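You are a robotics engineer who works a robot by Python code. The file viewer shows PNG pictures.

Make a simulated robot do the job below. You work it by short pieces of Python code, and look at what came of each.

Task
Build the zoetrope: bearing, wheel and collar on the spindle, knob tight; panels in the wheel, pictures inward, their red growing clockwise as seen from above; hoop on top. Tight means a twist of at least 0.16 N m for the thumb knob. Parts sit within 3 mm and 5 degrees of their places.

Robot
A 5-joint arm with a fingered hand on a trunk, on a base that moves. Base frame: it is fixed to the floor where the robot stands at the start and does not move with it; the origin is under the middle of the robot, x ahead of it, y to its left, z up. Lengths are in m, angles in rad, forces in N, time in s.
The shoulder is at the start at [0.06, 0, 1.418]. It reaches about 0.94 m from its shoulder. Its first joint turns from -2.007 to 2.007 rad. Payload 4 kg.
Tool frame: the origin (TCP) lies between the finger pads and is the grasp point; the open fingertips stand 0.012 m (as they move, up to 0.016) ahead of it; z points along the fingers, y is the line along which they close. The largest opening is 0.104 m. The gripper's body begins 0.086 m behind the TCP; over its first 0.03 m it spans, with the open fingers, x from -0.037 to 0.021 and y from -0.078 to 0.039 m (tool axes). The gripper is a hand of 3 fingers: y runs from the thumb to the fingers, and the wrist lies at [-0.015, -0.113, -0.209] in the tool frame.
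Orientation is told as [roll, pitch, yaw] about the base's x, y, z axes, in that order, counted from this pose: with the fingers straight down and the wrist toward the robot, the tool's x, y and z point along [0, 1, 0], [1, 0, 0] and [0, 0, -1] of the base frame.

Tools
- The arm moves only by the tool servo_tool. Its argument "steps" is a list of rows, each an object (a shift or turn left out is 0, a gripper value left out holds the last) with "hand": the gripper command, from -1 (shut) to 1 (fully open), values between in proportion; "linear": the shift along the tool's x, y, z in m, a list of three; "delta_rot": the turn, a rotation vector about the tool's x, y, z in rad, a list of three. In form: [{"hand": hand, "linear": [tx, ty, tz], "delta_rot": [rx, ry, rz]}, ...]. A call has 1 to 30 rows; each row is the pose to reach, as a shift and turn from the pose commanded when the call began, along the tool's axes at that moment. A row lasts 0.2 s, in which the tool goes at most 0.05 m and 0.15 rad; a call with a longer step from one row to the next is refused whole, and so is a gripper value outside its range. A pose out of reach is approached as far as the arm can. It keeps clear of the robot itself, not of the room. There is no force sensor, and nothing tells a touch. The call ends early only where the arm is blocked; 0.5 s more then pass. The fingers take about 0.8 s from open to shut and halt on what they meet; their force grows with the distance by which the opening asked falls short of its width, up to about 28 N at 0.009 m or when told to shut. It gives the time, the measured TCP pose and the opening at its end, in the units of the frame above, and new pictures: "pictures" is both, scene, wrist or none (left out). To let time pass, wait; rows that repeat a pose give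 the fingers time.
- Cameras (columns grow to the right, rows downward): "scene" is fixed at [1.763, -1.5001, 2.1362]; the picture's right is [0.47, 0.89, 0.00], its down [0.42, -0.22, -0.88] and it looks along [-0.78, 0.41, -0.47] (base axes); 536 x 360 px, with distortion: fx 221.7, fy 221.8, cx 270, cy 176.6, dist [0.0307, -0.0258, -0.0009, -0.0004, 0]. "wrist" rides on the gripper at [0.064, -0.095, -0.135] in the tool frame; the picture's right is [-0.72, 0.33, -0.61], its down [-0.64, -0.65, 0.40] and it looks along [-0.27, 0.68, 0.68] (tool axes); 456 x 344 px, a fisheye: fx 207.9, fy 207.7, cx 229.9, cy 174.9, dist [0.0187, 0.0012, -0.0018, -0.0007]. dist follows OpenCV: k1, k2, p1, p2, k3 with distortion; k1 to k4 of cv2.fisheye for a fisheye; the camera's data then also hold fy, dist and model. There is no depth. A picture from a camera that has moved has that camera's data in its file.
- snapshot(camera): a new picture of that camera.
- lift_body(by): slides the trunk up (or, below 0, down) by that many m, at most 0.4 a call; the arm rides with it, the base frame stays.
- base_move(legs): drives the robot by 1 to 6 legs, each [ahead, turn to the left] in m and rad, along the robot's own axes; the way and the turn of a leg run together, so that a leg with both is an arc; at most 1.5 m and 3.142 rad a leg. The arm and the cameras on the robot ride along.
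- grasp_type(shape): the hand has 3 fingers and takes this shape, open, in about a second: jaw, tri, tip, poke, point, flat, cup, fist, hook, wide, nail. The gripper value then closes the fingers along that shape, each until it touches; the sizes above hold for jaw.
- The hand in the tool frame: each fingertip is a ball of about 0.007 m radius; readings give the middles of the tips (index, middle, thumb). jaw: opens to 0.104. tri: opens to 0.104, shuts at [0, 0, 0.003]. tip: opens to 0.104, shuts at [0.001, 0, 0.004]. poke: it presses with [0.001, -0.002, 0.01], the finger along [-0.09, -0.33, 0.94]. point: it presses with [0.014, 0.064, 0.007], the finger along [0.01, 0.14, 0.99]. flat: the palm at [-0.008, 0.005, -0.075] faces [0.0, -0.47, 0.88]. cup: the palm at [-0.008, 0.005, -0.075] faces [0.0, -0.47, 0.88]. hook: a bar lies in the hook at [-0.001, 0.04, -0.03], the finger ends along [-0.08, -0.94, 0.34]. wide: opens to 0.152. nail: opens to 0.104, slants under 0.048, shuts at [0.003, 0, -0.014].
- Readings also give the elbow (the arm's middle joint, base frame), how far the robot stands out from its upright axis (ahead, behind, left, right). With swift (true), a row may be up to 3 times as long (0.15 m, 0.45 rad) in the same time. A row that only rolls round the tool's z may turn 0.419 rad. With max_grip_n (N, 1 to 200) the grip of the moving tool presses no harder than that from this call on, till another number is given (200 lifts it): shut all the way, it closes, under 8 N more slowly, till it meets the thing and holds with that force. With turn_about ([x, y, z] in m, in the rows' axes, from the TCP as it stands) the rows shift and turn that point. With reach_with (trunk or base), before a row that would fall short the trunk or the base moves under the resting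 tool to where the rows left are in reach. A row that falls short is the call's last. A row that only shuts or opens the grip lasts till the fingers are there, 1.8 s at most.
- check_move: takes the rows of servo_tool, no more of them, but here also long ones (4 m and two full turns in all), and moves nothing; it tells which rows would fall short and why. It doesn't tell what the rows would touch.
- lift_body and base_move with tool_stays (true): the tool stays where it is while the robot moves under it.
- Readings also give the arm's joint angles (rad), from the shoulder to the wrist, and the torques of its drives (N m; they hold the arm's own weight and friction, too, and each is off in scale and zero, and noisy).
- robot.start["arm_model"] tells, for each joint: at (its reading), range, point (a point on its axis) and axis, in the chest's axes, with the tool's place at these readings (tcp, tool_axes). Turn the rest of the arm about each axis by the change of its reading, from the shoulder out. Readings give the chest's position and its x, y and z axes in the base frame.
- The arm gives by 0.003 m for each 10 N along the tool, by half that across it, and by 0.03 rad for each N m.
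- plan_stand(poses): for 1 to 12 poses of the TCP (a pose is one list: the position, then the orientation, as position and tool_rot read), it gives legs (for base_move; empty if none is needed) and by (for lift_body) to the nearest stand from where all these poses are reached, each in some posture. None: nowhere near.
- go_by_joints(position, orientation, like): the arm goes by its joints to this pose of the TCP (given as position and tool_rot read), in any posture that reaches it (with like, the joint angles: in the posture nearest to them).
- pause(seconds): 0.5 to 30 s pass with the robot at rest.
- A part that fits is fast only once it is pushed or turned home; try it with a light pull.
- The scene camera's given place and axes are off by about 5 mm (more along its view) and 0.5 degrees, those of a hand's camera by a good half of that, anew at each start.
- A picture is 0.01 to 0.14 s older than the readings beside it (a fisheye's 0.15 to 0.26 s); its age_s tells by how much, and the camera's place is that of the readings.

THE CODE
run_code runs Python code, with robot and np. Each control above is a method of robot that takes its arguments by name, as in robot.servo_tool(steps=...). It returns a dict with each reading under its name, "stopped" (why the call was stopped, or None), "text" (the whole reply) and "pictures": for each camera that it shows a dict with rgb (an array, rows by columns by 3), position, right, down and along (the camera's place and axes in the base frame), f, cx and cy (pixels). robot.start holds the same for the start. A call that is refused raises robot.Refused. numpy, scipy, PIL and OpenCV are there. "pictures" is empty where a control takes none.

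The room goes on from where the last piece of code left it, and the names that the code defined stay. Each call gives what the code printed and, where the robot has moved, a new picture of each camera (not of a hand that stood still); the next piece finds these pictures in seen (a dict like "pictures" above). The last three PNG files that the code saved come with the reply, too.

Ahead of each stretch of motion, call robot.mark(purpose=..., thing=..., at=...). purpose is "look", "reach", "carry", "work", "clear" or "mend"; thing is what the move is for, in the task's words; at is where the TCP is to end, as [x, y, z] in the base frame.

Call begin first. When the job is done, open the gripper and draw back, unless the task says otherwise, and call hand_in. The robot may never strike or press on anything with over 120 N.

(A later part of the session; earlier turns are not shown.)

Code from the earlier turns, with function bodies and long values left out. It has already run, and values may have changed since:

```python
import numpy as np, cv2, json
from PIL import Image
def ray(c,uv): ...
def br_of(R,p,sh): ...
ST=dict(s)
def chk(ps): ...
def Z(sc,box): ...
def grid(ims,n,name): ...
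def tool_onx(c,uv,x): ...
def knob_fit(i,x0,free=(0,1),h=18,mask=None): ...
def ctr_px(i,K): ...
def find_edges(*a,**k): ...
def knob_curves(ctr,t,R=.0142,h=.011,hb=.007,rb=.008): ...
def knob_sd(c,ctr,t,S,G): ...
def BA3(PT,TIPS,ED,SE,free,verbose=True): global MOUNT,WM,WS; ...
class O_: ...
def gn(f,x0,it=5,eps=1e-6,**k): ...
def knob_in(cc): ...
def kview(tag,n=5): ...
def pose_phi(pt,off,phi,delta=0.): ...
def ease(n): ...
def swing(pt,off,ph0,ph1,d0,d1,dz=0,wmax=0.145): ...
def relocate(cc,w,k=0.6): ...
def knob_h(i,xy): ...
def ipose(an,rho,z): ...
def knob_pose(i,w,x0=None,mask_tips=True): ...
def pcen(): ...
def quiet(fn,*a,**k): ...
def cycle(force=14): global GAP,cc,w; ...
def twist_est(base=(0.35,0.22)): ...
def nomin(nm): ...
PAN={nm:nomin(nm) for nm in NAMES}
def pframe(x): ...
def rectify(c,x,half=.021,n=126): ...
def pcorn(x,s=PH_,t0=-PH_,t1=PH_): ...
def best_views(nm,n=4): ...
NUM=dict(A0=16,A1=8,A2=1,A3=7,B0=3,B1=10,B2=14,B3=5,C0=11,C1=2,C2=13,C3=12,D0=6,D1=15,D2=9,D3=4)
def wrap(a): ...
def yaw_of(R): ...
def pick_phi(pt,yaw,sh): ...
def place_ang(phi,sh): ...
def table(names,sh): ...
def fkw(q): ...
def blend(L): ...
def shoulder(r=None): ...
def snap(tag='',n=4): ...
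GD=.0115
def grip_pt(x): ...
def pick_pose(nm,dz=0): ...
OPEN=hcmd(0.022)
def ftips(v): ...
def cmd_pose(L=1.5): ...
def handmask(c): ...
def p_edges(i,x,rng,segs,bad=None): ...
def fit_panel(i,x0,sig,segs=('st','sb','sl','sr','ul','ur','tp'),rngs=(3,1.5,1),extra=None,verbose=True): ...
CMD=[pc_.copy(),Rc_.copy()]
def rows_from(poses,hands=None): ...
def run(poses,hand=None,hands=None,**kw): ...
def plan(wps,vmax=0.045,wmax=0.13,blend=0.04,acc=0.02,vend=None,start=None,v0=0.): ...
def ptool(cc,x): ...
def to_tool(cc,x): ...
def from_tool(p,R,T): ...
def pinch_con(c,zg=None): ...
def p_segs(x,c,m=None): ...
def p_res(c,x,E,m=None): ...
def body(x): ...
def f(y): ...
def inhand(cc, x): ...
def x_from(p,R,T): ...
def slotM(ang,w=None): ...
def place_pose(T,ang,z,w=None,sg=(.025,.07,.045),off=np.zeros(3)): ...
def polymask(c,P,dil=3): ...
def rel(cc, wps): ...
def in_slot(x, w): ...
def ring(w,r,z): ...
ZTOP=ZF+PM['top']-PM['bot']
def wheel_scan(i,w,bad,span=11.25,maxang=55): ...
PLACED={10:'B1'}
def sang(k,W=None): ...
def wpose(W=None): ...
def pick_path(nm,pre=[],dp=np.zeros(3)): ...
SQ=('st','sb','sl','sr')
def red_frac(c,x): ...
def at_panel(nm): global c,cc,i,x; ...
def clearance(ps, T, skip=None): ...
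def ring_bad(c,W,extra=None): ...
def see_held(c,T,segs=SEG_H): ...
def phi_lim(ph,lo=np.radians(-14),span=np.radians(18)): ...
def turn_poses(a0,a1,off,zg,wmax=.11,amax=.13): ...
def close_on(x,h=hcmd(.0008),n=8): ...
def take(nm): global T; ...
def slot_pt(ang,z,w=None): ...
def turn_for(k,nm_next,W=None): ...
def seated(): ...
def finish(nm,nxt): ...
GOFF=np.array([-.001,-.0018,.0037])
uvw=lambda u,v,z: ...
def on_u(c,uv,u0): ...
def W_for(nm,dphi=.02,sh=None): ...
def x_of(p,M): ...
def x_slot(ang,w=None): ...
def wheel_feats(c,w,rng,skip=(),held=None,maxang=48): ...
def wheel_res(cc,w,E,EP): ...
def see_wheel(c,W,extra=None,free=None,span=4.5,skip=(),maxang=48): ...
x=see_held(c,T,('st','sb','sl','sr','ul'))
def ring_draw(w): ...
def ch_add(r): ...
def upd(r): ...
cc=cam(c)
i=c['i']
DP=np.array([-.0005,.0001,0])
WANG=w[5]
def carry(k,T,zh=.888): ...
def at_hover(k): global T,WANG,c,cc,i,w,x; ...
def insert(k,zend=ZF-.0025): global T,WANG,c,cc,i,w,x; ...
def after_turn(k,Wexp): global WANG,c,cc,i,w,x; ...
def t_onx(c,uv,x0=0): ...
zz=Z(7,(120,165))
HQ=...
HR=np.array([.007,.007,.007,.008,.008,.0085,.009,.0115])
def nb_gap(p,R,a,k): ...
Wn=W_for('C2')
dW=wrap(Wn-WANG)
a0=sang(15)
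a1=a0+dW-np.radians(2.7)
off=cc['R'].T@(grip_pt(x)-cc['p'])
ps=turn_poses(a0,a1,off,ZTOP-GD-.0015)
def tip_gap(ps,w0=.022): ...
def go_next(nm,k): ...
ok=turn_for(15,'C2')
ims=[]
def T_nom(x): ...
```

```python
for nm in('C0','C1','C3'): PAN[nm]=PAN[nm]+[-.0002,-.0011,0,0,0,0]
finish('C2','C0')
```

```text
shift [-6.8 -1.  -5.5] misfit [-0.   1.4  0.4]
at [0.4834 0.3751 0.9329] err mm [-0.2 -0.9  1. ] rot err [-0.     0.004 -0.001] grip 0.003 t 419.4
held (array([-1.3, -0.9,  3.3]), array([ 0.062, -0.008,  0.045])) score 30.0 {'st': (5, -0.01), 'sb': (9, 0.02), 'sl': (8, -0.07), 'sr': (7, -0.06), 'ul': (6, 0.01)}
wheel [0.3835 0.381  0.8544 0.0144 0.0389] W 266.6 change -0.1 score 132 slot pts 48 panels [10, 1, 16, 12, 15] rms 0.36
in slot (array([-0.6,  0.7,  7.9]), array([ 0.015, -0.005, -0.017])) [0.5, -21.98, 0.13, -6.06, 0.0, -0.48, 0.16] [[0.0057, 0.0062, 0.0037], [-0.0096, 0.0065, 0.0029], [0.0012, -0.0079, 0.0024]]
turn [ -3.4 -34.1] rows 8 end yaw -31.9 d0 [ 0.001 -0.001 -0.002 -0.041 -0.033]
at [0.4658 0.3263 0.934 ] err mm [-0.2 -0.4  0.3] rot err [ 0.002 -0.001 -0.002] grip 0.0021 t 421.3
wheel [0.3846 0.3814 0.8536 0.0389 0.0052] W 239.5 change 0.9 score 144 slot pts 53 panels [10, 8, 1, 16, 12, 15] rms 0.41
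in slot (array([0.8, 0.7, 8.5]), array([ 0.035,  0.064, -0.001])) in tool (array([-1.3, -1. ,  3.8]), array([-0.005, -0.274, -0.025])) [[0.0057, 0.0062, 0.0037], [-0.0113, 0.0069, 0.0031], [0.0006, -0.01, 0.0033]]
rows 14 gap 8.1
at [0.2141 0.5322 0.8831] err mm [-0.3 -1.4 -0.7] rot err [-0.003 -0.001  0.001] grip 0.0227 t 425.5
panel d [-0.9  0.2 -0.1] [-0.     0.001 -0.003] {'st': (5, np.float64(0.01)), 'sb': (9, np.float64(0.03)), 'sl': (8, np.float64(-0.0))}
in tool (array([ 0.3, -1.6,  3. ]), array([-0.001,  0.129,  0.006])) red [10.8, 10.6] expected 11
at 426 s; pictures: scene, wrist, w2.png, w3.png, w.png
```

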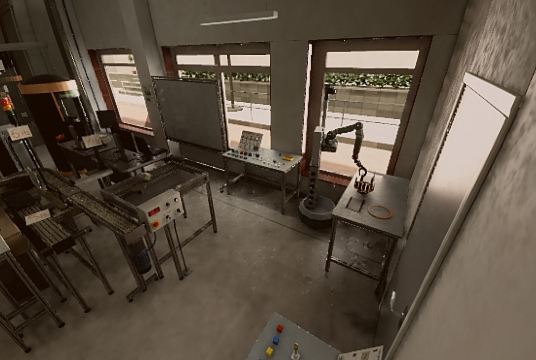

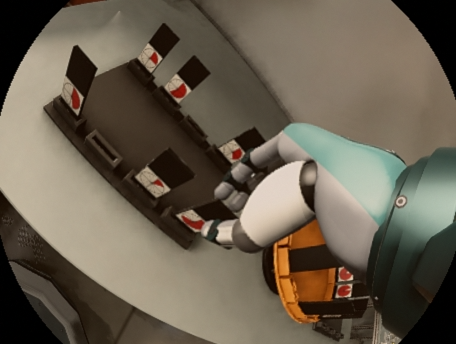

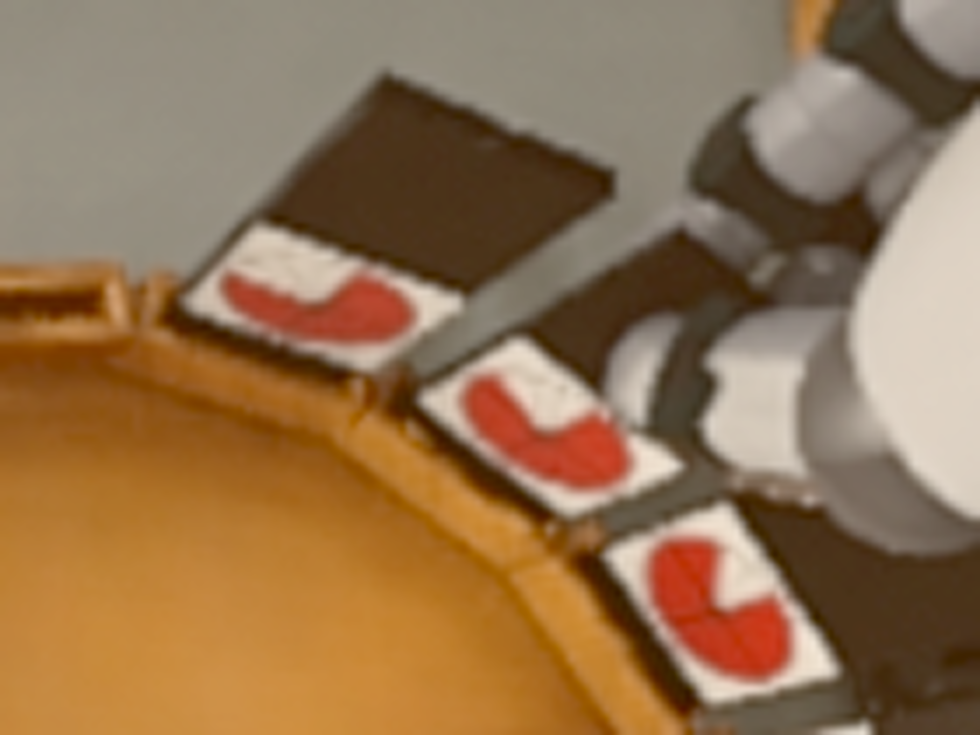

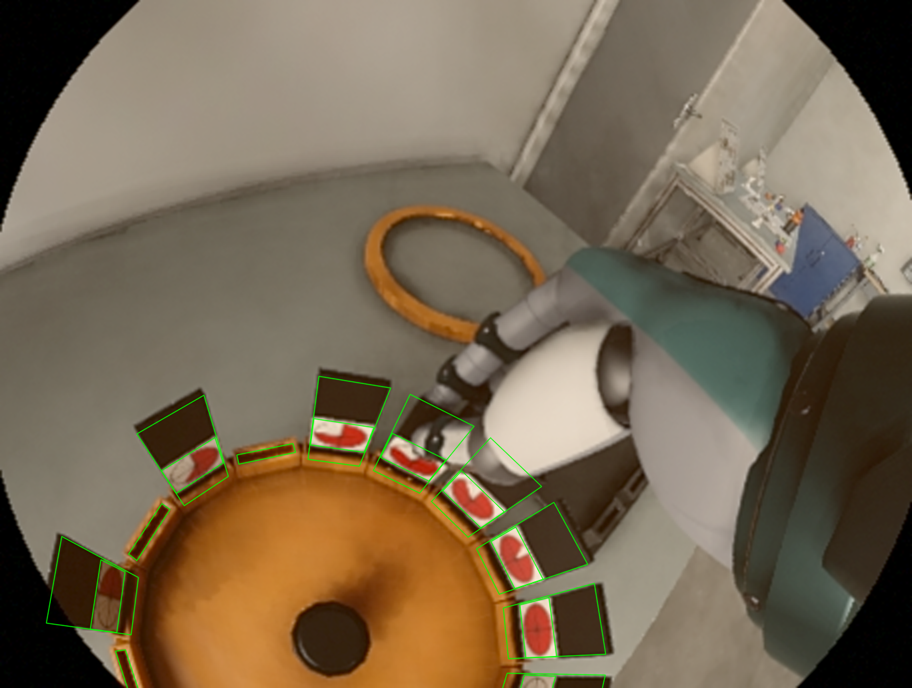

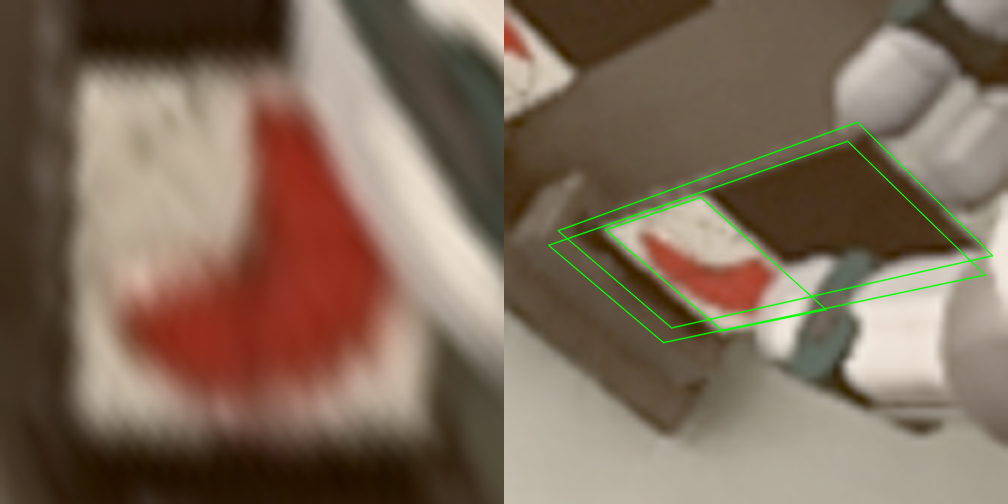

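```python
close_on(x);assert ST['grip_width']<.004
take('C0')
```

```text
at [0.2142 0.5335 0.8838] err mm [ 0.4 -1.3  0. ] rot err [-0.001 -0.    -0.   ] grip 0.0009 t 427.2
[[0.0058, 0.006, 0.0046], [-0.0111, 0.0046, 0.0042], [0.0007, -0.0106, 0.0029]]
slot 14.5 misfit lean,side,yaw [-0.  -1.  -0.3]
rows 15 gap 6.2
at [0.4863 0.4111 0.9625] err mm [-0.2  0.6 -0. ] rot err [ 0.001  0.001 -0.001] grip 0.001 t 430.7
held (array([-2.8, -1.9,  4.1]), array([0.059, 0.167, 0.067])) score 36.6 {'st': (8, 0.02), 'sb': (9, -0.01), 'sl': (8, 0.12), 'sr': (8, 0.07), 'lr': (5, 0.0), 'bt': (8, 0.01)}
wheel [0.3841 0.3817 0.8536 0.0005 0.0181] W 239.1 change -0.4 score 129 slot pts 72 panels [10, 14, 15, 13] rms 0.34
over slot (array([ 0.9,  7.4, 35.9]), array([ 0.015,  0.007, -0.072])) red [11.1, 10.8] for 11
[[0.0058, 0.0054, 0.0035], [-0.0111, 0.0046, 0.0042], [0.0002, -0.009, 0.0019]]
at 431 s; pictures: scene, wrist, w.png, w2.png
```

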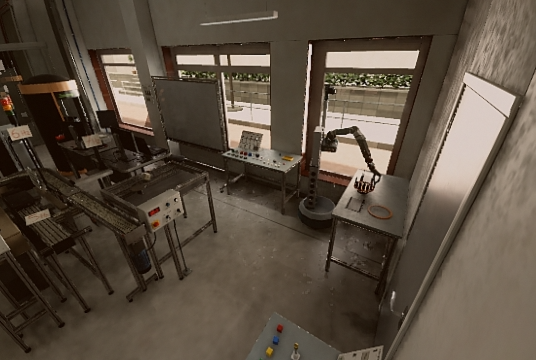

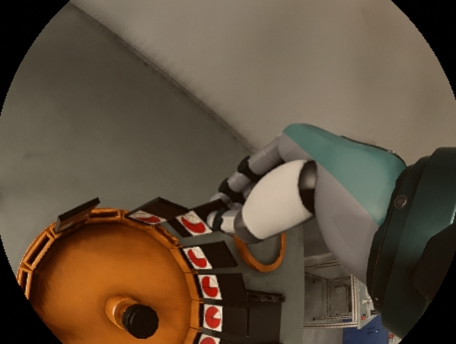

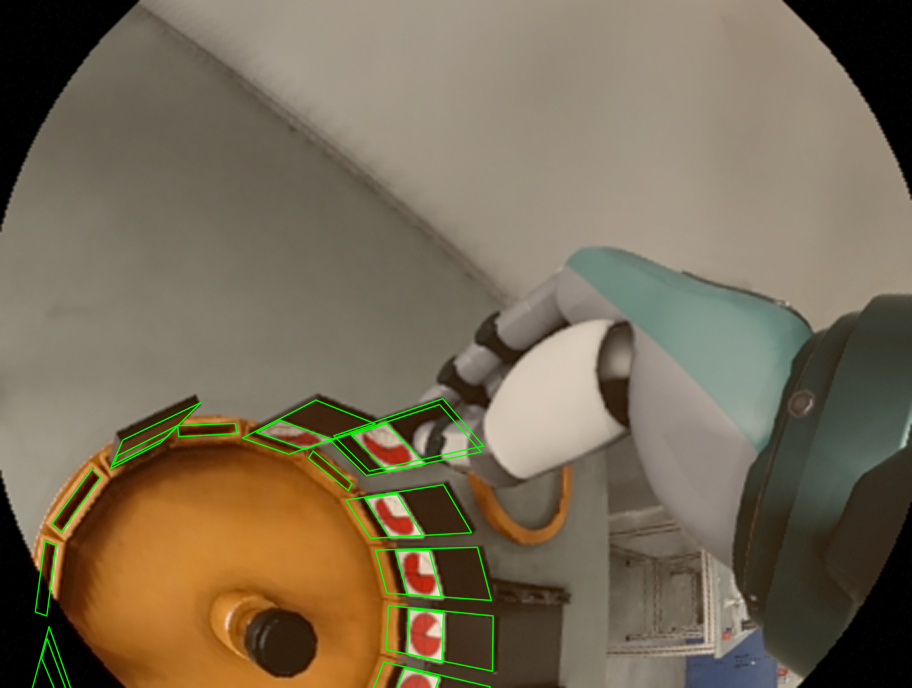

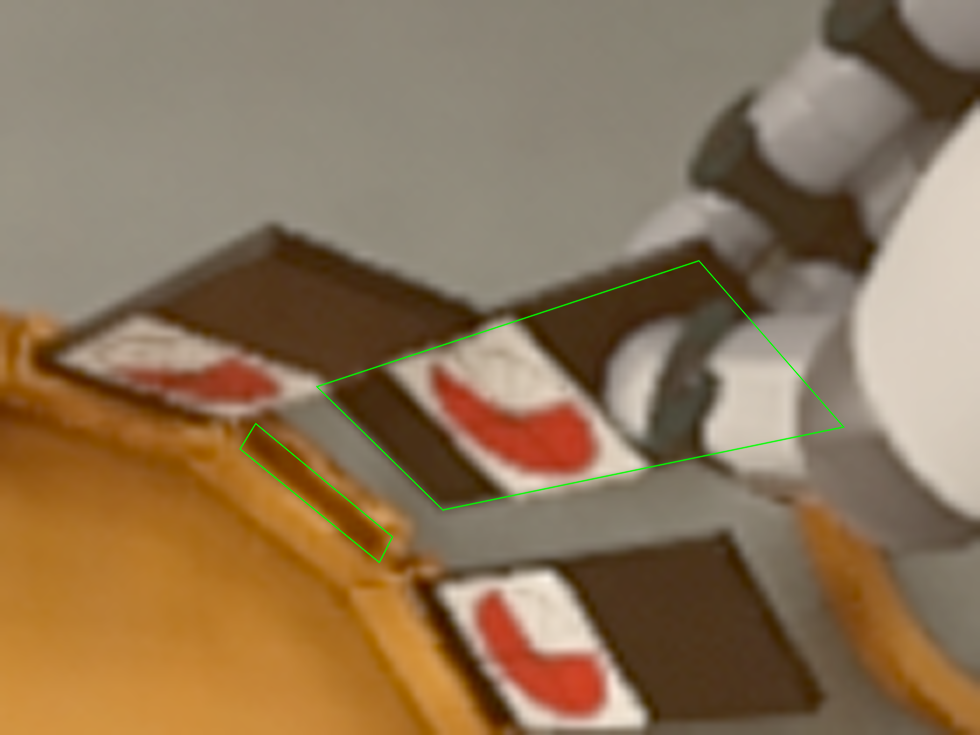

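```python
finish('C0','D2')
```

```text
shift [-7.1  0.9 -4.4] misfit [-0.1 -2.2 -0.7]
at [0.4793 0.411  0.9331] err mm [-0.1 -0.4  0.3] rot err [-0.001  0.003 -0.   ] grip 0.001 t 432.4
held (array([-1.7, -2. ,  3.6]), array([0.049, 0.151, 0.072])) score 33.1 {'st': (8, -0.02), 'sb': (9, 0.0), 'sl': (8, 0.01), 'sr': (8, -0.02), 'ul': (5, -0.02)}
wheel [ 0.3846  0.3815  0.8533 -0.0057  0.0261] W 239.3 change 0.2 score 118 slot pts 53 panels [10, 14, 15, 13] rms 0.26
in slot (array([-0.9, -0. ,  8.6]), array([ 0.018, -0.052, -0.019])) [0.96, -21.65, 0.13, -5.8, 0.01, -0.28, 0.19] [[0.0058, 0.0054, 0.0035], [-0.0111, 0.0046, 0.0042], [0.0002, -0.009, 0.0019]]
turn [ 14.3 -49.9] rows 14 end yaw -43.7 d0 [-0.001  0.003 -0.001 -0.042 -0.06 ]
at [0.448  0.3042 0.9348] err mm [-0.5 -1.5  0.7] rot err [-0.    -0.003 -0.003] grip 0.0014 t 435.7
wheel [ 0.3837  0.3814  0.8541  0.0448 -0.0086] W 178.0 change 0.2 score 149 slot pts 72 panels [10, 8, 5, 14, 13] rms 0.34
in slot (array([0.8, 0.3, 8.6]), array([-0.004,  0.048, -0.007])) in tool (array([-1.9, -1. ,  3.7]), array([ 0.013, -0.469,  0.067])) [[0.0059, 0.007, 0.0037], [-0.0115, 0.0052, 0.004], [0.0002, -0.0107, 0.0027]]
rows 16 gap 8.2
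at [0.2611 0.6914 0.8846] err mm [-0.5 -0.1  0.6] rot err [ 0.001 -0.002  0.001] grip 0.0219 t 440.5
panel d [-1.  -1.3 -0.1] [-0.004  0.002  0.001] {'st': (3, np.float64(0.01)), 'sb': (9, np.float64(0.01)), 'sl': (8, np.float64(0.0))}
in tool (array([-2.2, -2.9,  4.3]), array([ 0.   , -0.039,  0.006])) red [3.2, 3.1] expected 9
at 440 s; pictures: scene, wrist, w2.png, w3.png, w.png
```

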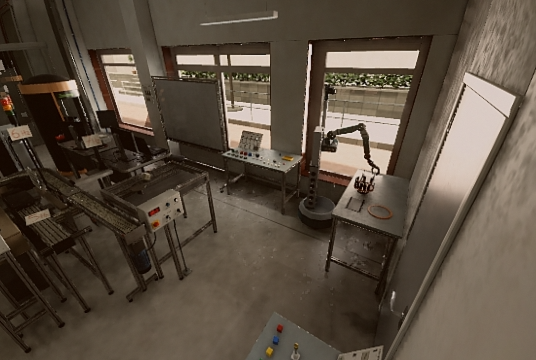

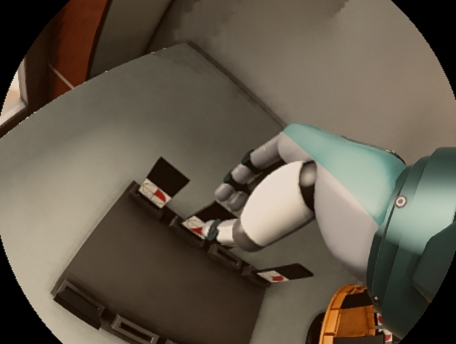

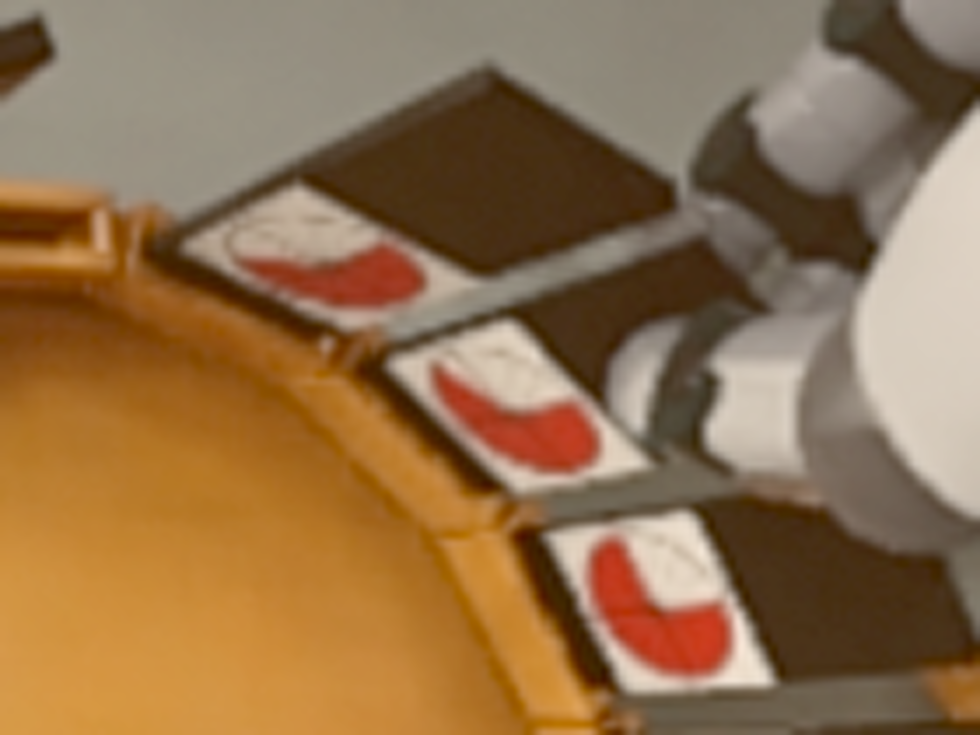

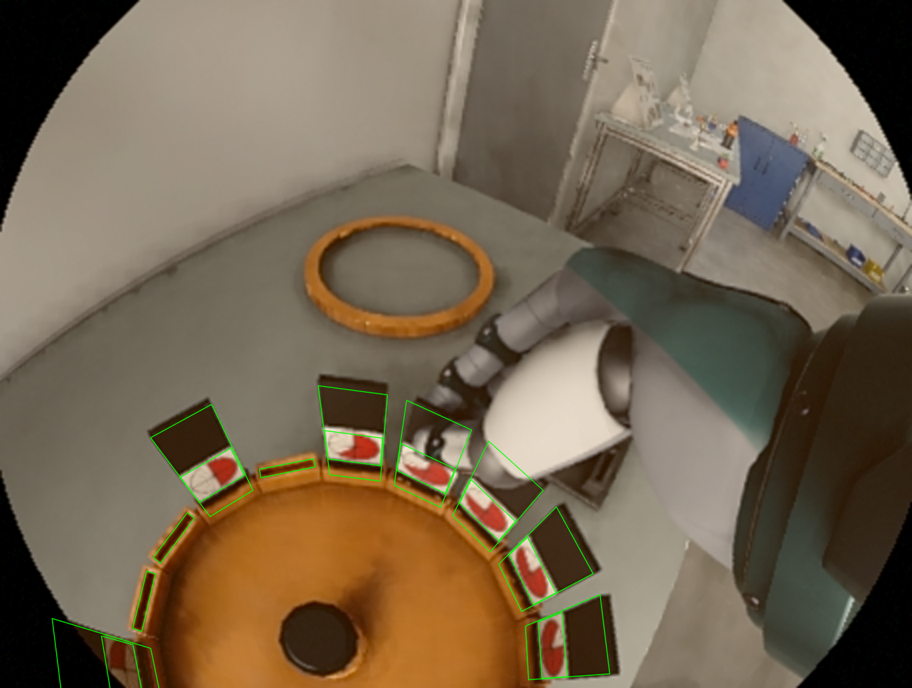

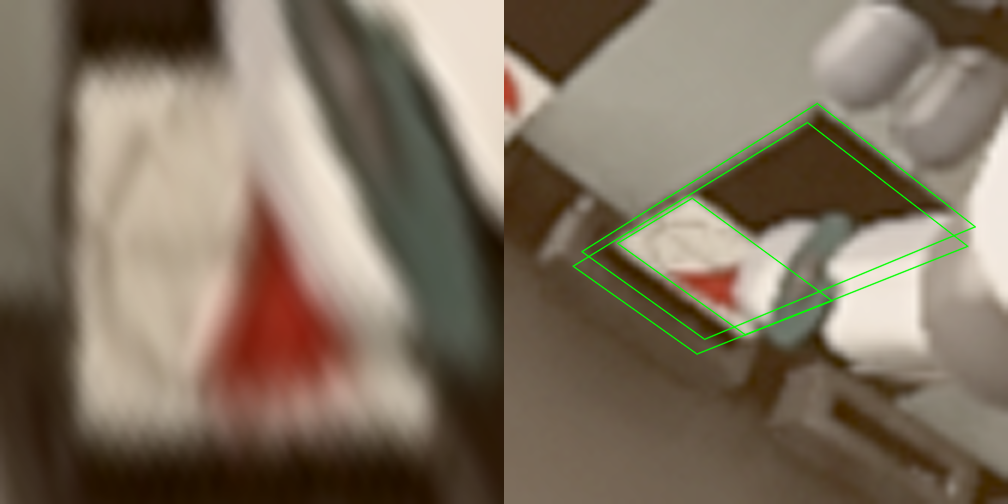

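```python
for nm in('D3','D0'): PAN[nm]=PAN[nm]+[-.0003,-.0009,0,0,0,0]
close_on(x);assert ST['grip_width']<.004
take('D2')
```

```text
at [0.2608 0.6891 0.8832] err mm [-0.5 -0.9 -0.8] rot err [-0.001 -0.001  0.001] grip 0.0018 t 442.3
[[0.0076, 0.0073, 0.0036], [-0.0114, 0.0072, 0.0041], [0.0013, -0.0082, 0.0025]]
slot -2.0 misfit lean,side,yaw [-0.   0.1  0. ]
rows 17 gap 6.1
at [0.4917 0.3772 0.9627] err mm [ 1.3 -1.4 -0. ] rot err [-0.003  0.001  0.   ] grip 0.0008 t 446.1
held (array([-1.5, -1.3,  3.3]), array([ 0.056, -0.041,  0.029])) score 35.0 {'st': (4, -0.02), 'sb': (9, -0.03), 'sl': (8, -0.06), 'sr': (7, -0.16), 'lr': (5, 0.06), 'bt': (8, 0.01)}
wheel [0.3851 0.381  0.8525 0.0039 0.0076] W 177.4 change -0.6 score 135 slot pts 82 panels [8, 12, 11] rms 0.36
over slot (array([-1.7,  7.8, 36.5]), array([ 0.001, -0.023, -0.023])) red [8.9, 8.6] for 9
[[0.0057, 0.0058, 0.0043], [-0.0114, 0.0072, 0.0041], [-0.0003, -0.008, 0.0034]]
at 446 s; pictures: scene, wrist, w.png, w2.png
```

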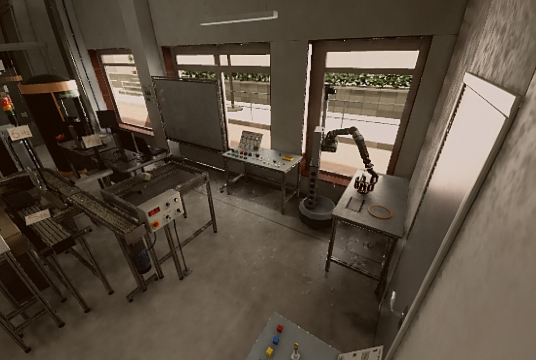

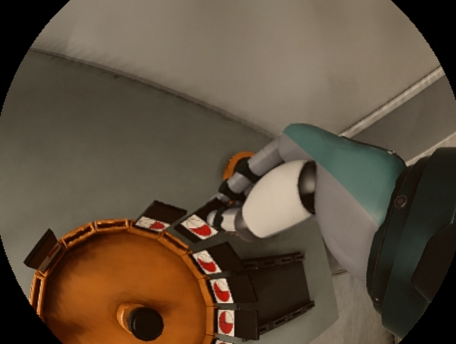

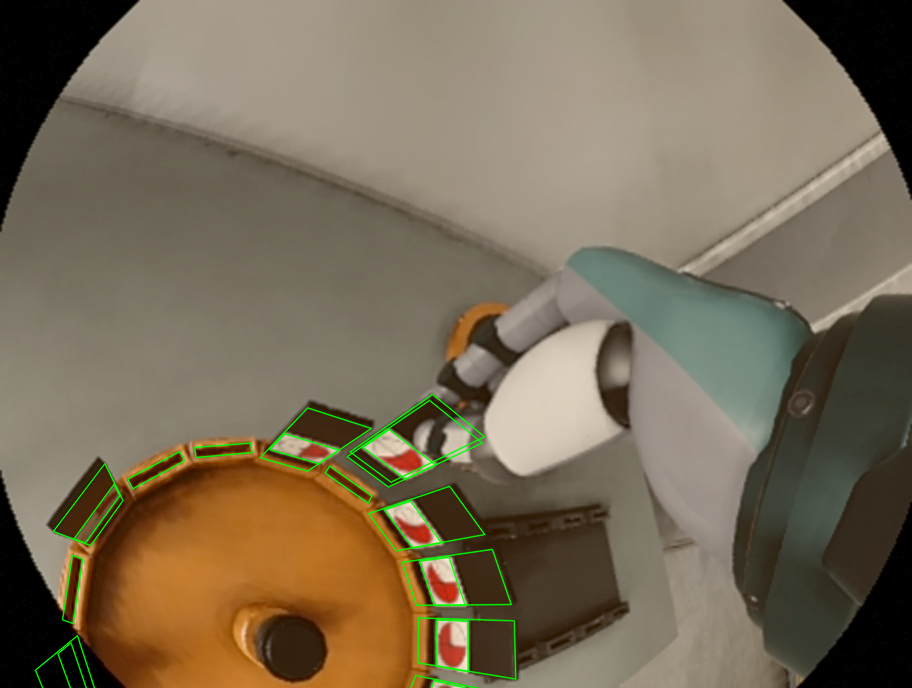

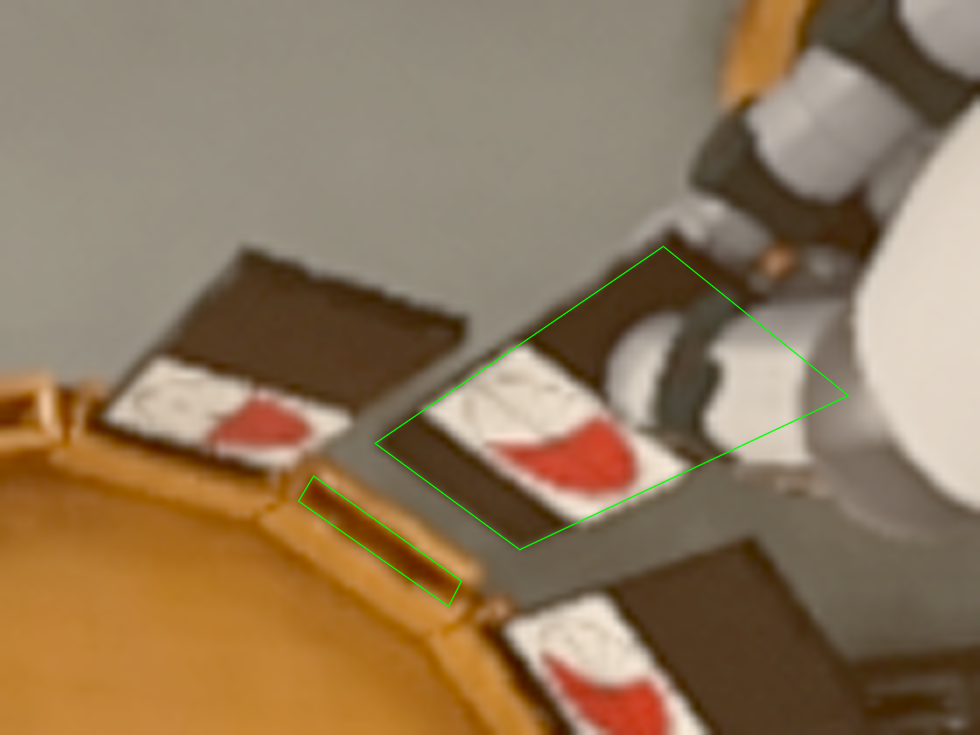

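```python
insert(9);assert seated();PLACED[9]='D2'
Wn=W_for('C3')+np.radians(.7);dW=wrap(Wn-WANG);a0=sang(9);a1=a0+dW-np.radians(2.7)
ps=turn_poses(a0,a1,cc['R'].T@(grip_pt(x)-cc['p']),ZTOP-GD-.0015);gp=nb_gap(*ps[-1],a1+.045,9);print(gp);assert min(g_[0] for g_ in gp)>3
ok=turn_for(9,None,W=Wn);assert ok;Image.open('w.png').resize((912,688)).save('w3.png')
go_next('C3',9)
```

```text
shift [-7.9  2.7 -4.7] misfit [ 0.  -1.7 -0.5]
at [0.483  0.3802 0.9329] err mm [ 0.4 -1.1  0.2] rot err [ 0.002 -0.006 -0.003] grip 0.0005 t 447.6
held (array([-1.6, -1.2,  3.6]), array([ 0.065, -0.023,  0.02 ])) score 31.2 {'st': (4, -0.02), 'sb': (9, 0.02), 'sl': (8, -0.03), 'sr': (7, -0.04), 'ul': (7, 0.0)}
wheel [0.384  0.3806 0.8533 0.0054 0.0234] W 178.9 change 1.5 score 134 slot pts 61 panels [8, 12, 13, 11] rms 0.28
in slot (array([-0.4,  0.2,  7.7]), array([ 0.014, -0.01 , -0.029])) [0.14, -22.85, 0.0, -5.66, -0.05, -0.47, 0.22] [[0.0049, 0.0056, 0.0041], [-0.0114, 0.0072, 0.0041], [-0.0003, -0.008, 0.0034]]
turn [ -1.1 -58.3] rows 12 end yaw -44.6 d0 [-0.001  0.    -0.001 -0.05   0.009]
[(np.float64(14.4), 0), (np.float64(5.4), 6)]
turn [ -1.1 -58.3] rows 12 end yaw -44.6 d0 [-0.001  0.    -0.001 -0.05   0.009]
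at [0.4356 0.2973 0.9337] err mm [-0.7 -0.6 -0.3] rot err [ 0.     0.001 -0.002] grip 0.0 t 450.6
wheel [ 0.3838  0.3807  0.8525  0.0386 -0.0105] W 125.6 change 1.2 score 146 slot pts 71 panels [8, 5, 3, 12, 11] rms 0.44
in slot (array([0.8, 0.3, 8.6]), array([-0.002,  0.039, -0.017])) in tool (array([-0.9,  1.4,  4.8]), array([-0.032, -0.48 ,  0.187])) [[0.004, 0.0066, 0.0041], [-0.0111, 0.0057, 0.004], [0.001, -0.0091, 0.002]]
rows 17 gap 6.8
at [0.131  0.6777 0.884 ] err mm [ 1.2  0.1 -0.1] rot err [ 0.     0.001 -0.004] grip 0.0231 t 455.5
panel d [-0.4  0.2 -0.1] [0.001 0.01  0.   ] {'st': (3, np.float64(0.05)), 'sb': (8, np.float64(0.04)), 'sl': (6, np.float64(-0.01))}
in tool (array([-0.4, -3.2,  3.9]), array([-0.011, -0.139, -0.004])) red [1.3, 2.3] expected 7
at 456 s; pictures: scene, wrist, w2.png, w3.png, w.png
```

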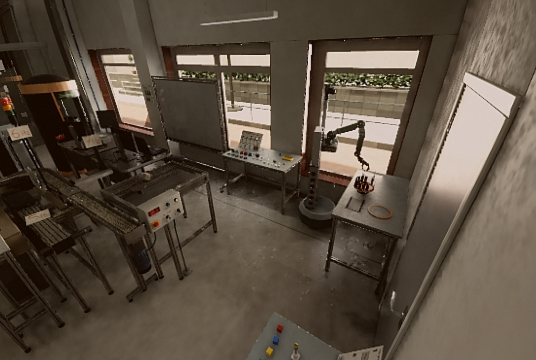

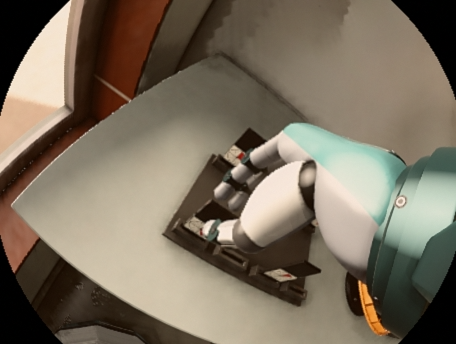

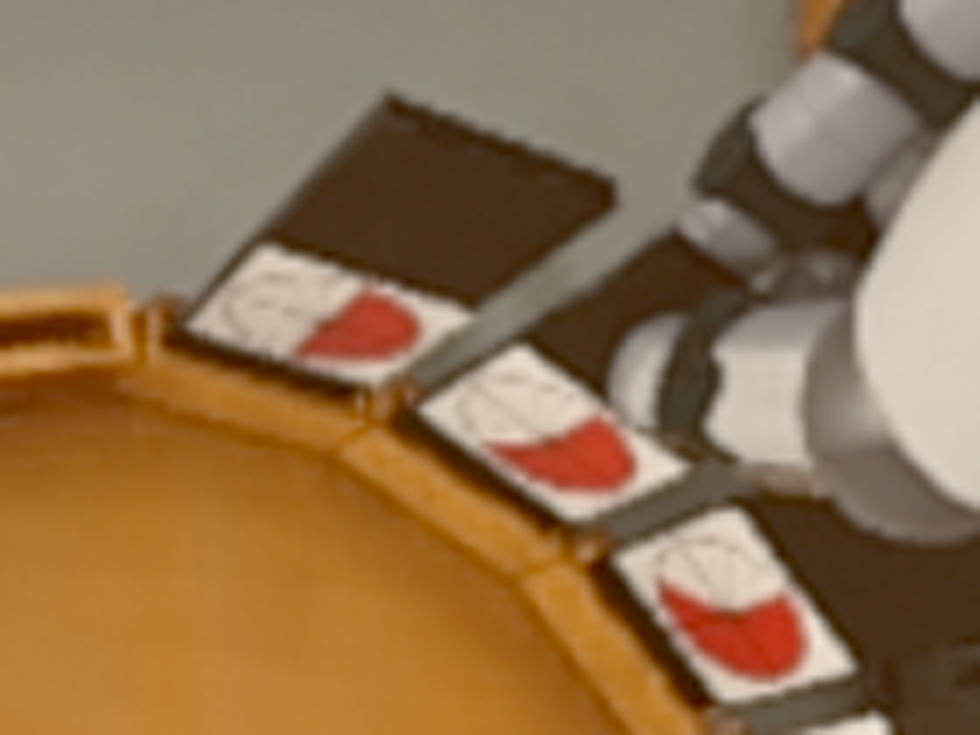

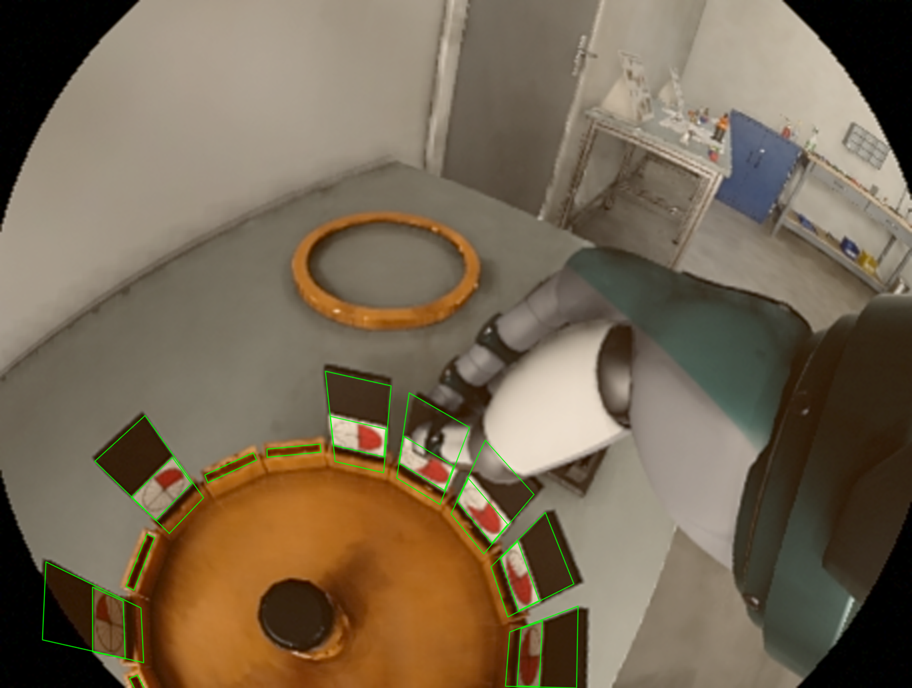

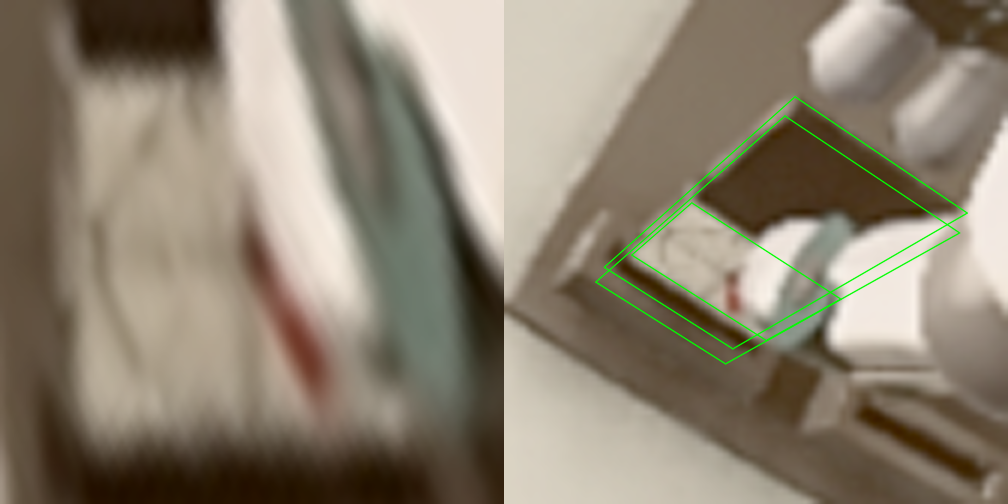

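```python
close_on(x);assert ST['grip_width']<.004
take('C3')
```

```text
at [0.1286 0.6762 0.884 ] err mm [ 0.3 -1.2 -0.1] rot err [-0.001 -0.001 -0.001] grip 0.0018 t 457.2
[[0.0053, 0.0057, 0.0046], [-0.0109, 0.0065, 0.0027], [0.0, -0.009, 0.0017]]
slot -9.4 misfit lean,side,yaw [ 0.  -0.6 -0.2]
rows 19 gap 9.6
at [0.4903 0.3652 0.9643] err mm [ 1.  -0.3  1.5] rot err [-0.003 -0.002  0.003] grip 0.001 t 461.5
held (array([-2.1, -2.1,  3.5]), array([ 0.037, -0.137, -0.049])) score 33.0 {'st': (3, 0.03), 'sb': (9, 0.09), 'sl': (8, -0.04), 'sr': (5, -0.11), 'lr': (5, 0.01), 'bt': (8, -0.05)}
wheel [0.3849 0.3814 0.8536 0.0047 0.0076] W 124.7 change -0.9 score 153 slot pts 83 panels [10, 5, 9] rms 0.3
over slot (array([-1.2,  8.3, 36.8]), array([ 0.019, -0.034,  0.058])) red [6.8, 6.6] for 7
[[0.0053, 0.0057, 0.0046], [-0.0108, 0.007, 0.0029], [0.0002, -0.009, 0.0026]]
at 461 s; pictures: scene, wrist, w.png, w2.png
```

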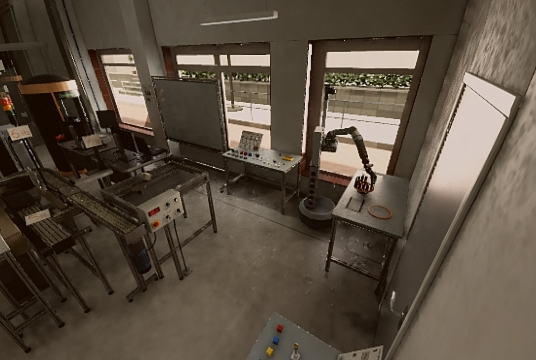

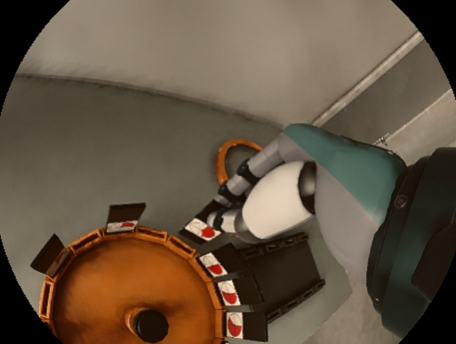

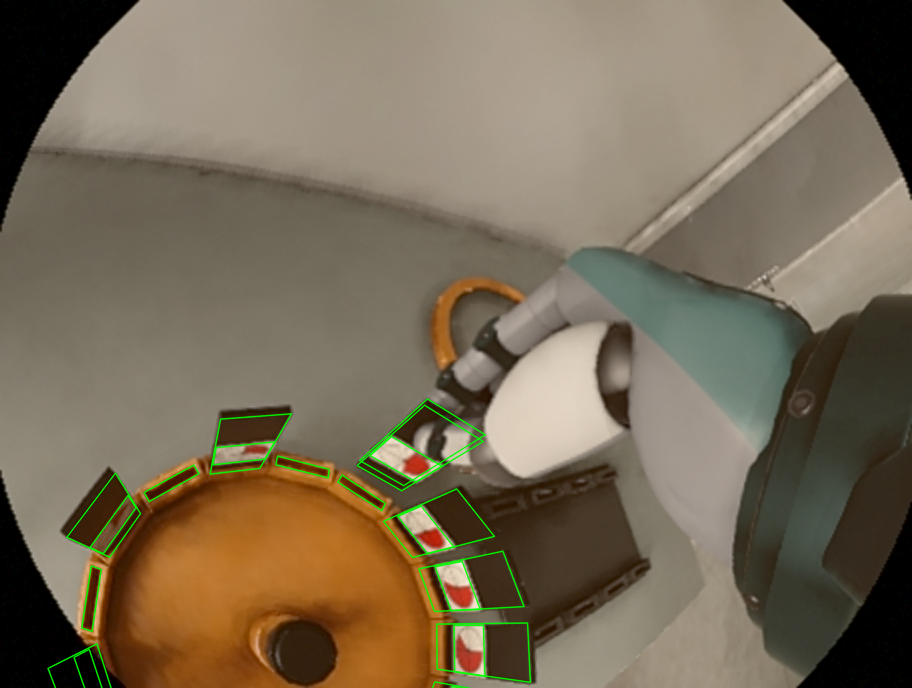

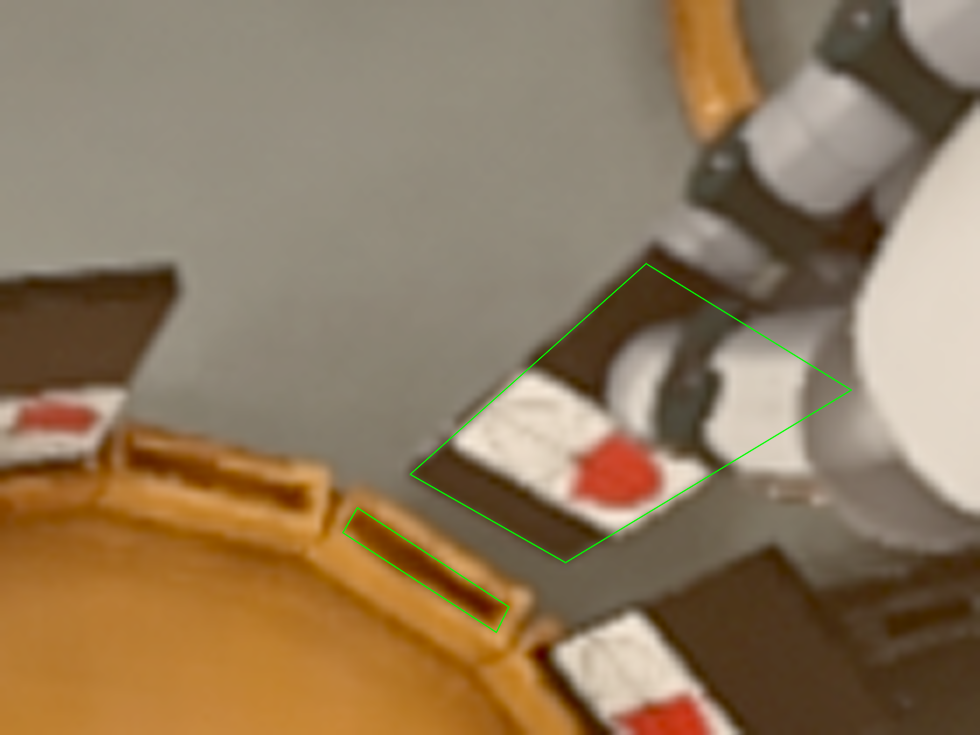

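```python
insert(7);assert seated();PLACED[7]='C3';print(np.degrees(wrap(W_for('D0')-WANG)))
assert abs(wrap(W_for('D0')-WANG))<np.radians(3.5)
go_next('D0',7)
```

```text
shift [-7.1 -0.6 -5.9] misfit [-0.   0.4  0.1]
at [0.4822 0.3644 0.9323] err mm [-0.  -0.5  0.8] rot err [-0.002 -0.     0.   ] grip 0.001 t 463.2
held (array([-2. , -1.9,  3.6]), array([ 0.036, -0.147, -0.044])) score 27.3 {'st': (3, 0.01), 'sb': (9, 0.0), 'sl': (8, -0.07), 'sr': (4, -0.04), 'ul': (8, 0.04)}
wheel [0.3834 0.3806 0.8533 0.0104 0.0386] W 125.2 change 0.5 score 131 slot pts 65 panels [10, 5, 3, 11, 9] rms 0.41
in slot (array([-0.6,  0.9,  8.2]), array([ 0.03 , -0.002, -0.014])) [0.6, -20.93, 0.01, -5.35, -0.01, -0.26, 0.18] [[0.0053, 0.0057, 0.0046], [-0.0108, 0.007, 0.0029], [0.0002, -0.009, 0.0026]]
-1.548989347314462
rows 12 gap 8.2
at [0.3183 0.5935 0.884 ] err mm [ 0.6 -1.   0.1] rot err [-0.002  0.001 -0.001] grip 0.0231 t 467.2
panel d [0.4 0.  0. ] [-0.006  0.009 -0.007] {'st': (5, np.float64(0.05)), 'sb': (9, np.float64(0.06)), 'sl': (8, np.float64(-0.04)), 'sr': (2, np.float64(-0.08))}
in tool (array([-0.2, -1.5,  3.4]), array([-0.01 ,  0.095,  0.008])) red [5.9, 5.9] expected 6
at 467 s; pictures: scene, wrist, w2.png, w.png
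```

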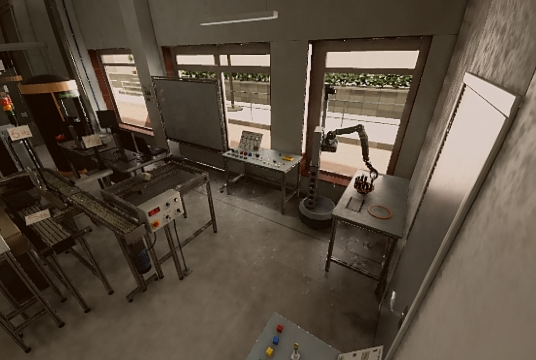

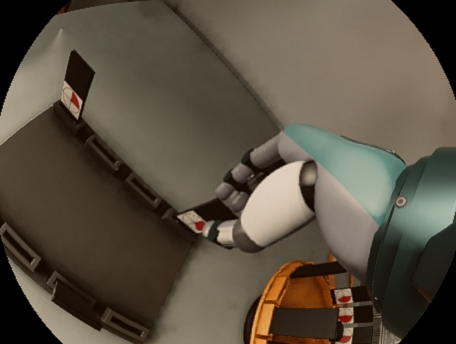

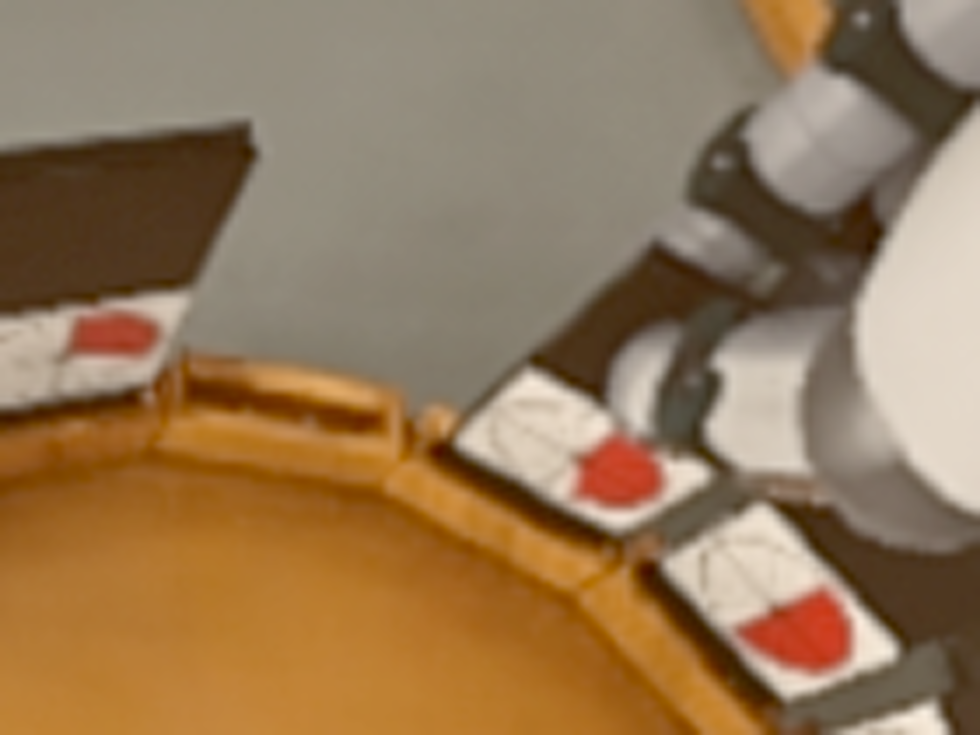

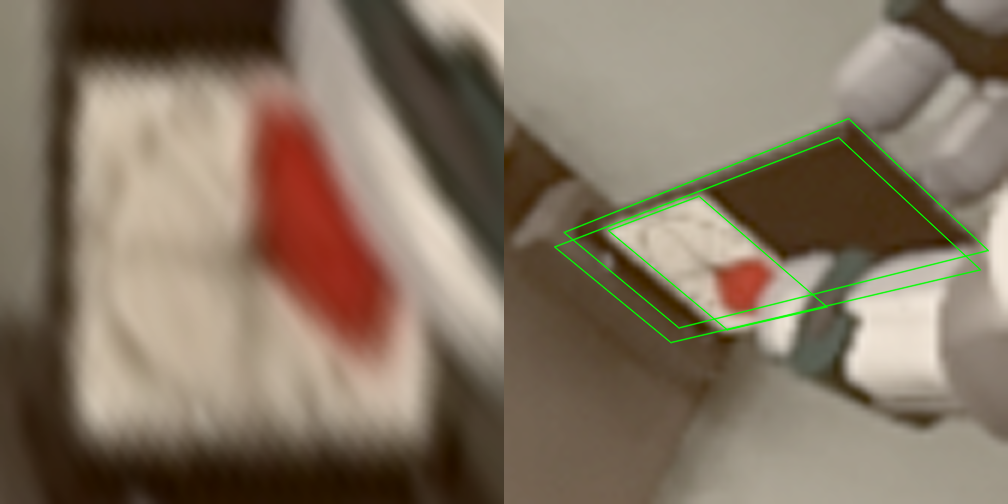

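```python
close_on(x);assert ST['grip_width']<.004
take('D0')
```

```text
at [0.3184 0.5936 0.8841] err mm [ 0.6 -0.9  0.3] rot err [-0.     0.002 -0.002] grip 0.0 t 468.7
[[0.0061, 0.0053, 0.005], [-0.011, 0.0072, 0.0034], [0.0003, -0.0103, 0.0026]]
slot 12.7 misfit lean,side,yaw [-0.  -1.4 -0.4]
rows 14 gap 6.2
at [0.4878 0.408  0.9627] err mm [0.5 0.1 0.2] rot err [-0.     0.003 -0.   ] grip 0.0 t 472.0
held (array([-1.1, -4.3,  3.8]), array([-0.008,  0.143, -0.222])) score 30.6 {'st': (5, 0.07), 'sb': (9, 0.24), 'sl': (8, -0.05), 'sr': (5, -0.19), 'lr': (4, 0.09), 'bt': (8, -0.14)}
wheel [0.3835 0.3817 0.8537 0.0058 0.0133] W 124.9 change -0.3 score 125 slot pts 66 panels [10, 8, 5, 9] rms 0.34
over slot (array([ 2.2,  8.4, 35.5]), array([ 0.045, -0.007,  0.22 ])) red [6.0, 5.8] for 6
[[0.0069, 0.0019, 0.0039], [-0.011, 0.0072, 0.0034], [-0.0012, -0.0112, 0.0041]]
at 472 s; pictures: scene, wrist, w.png, w2.png
```

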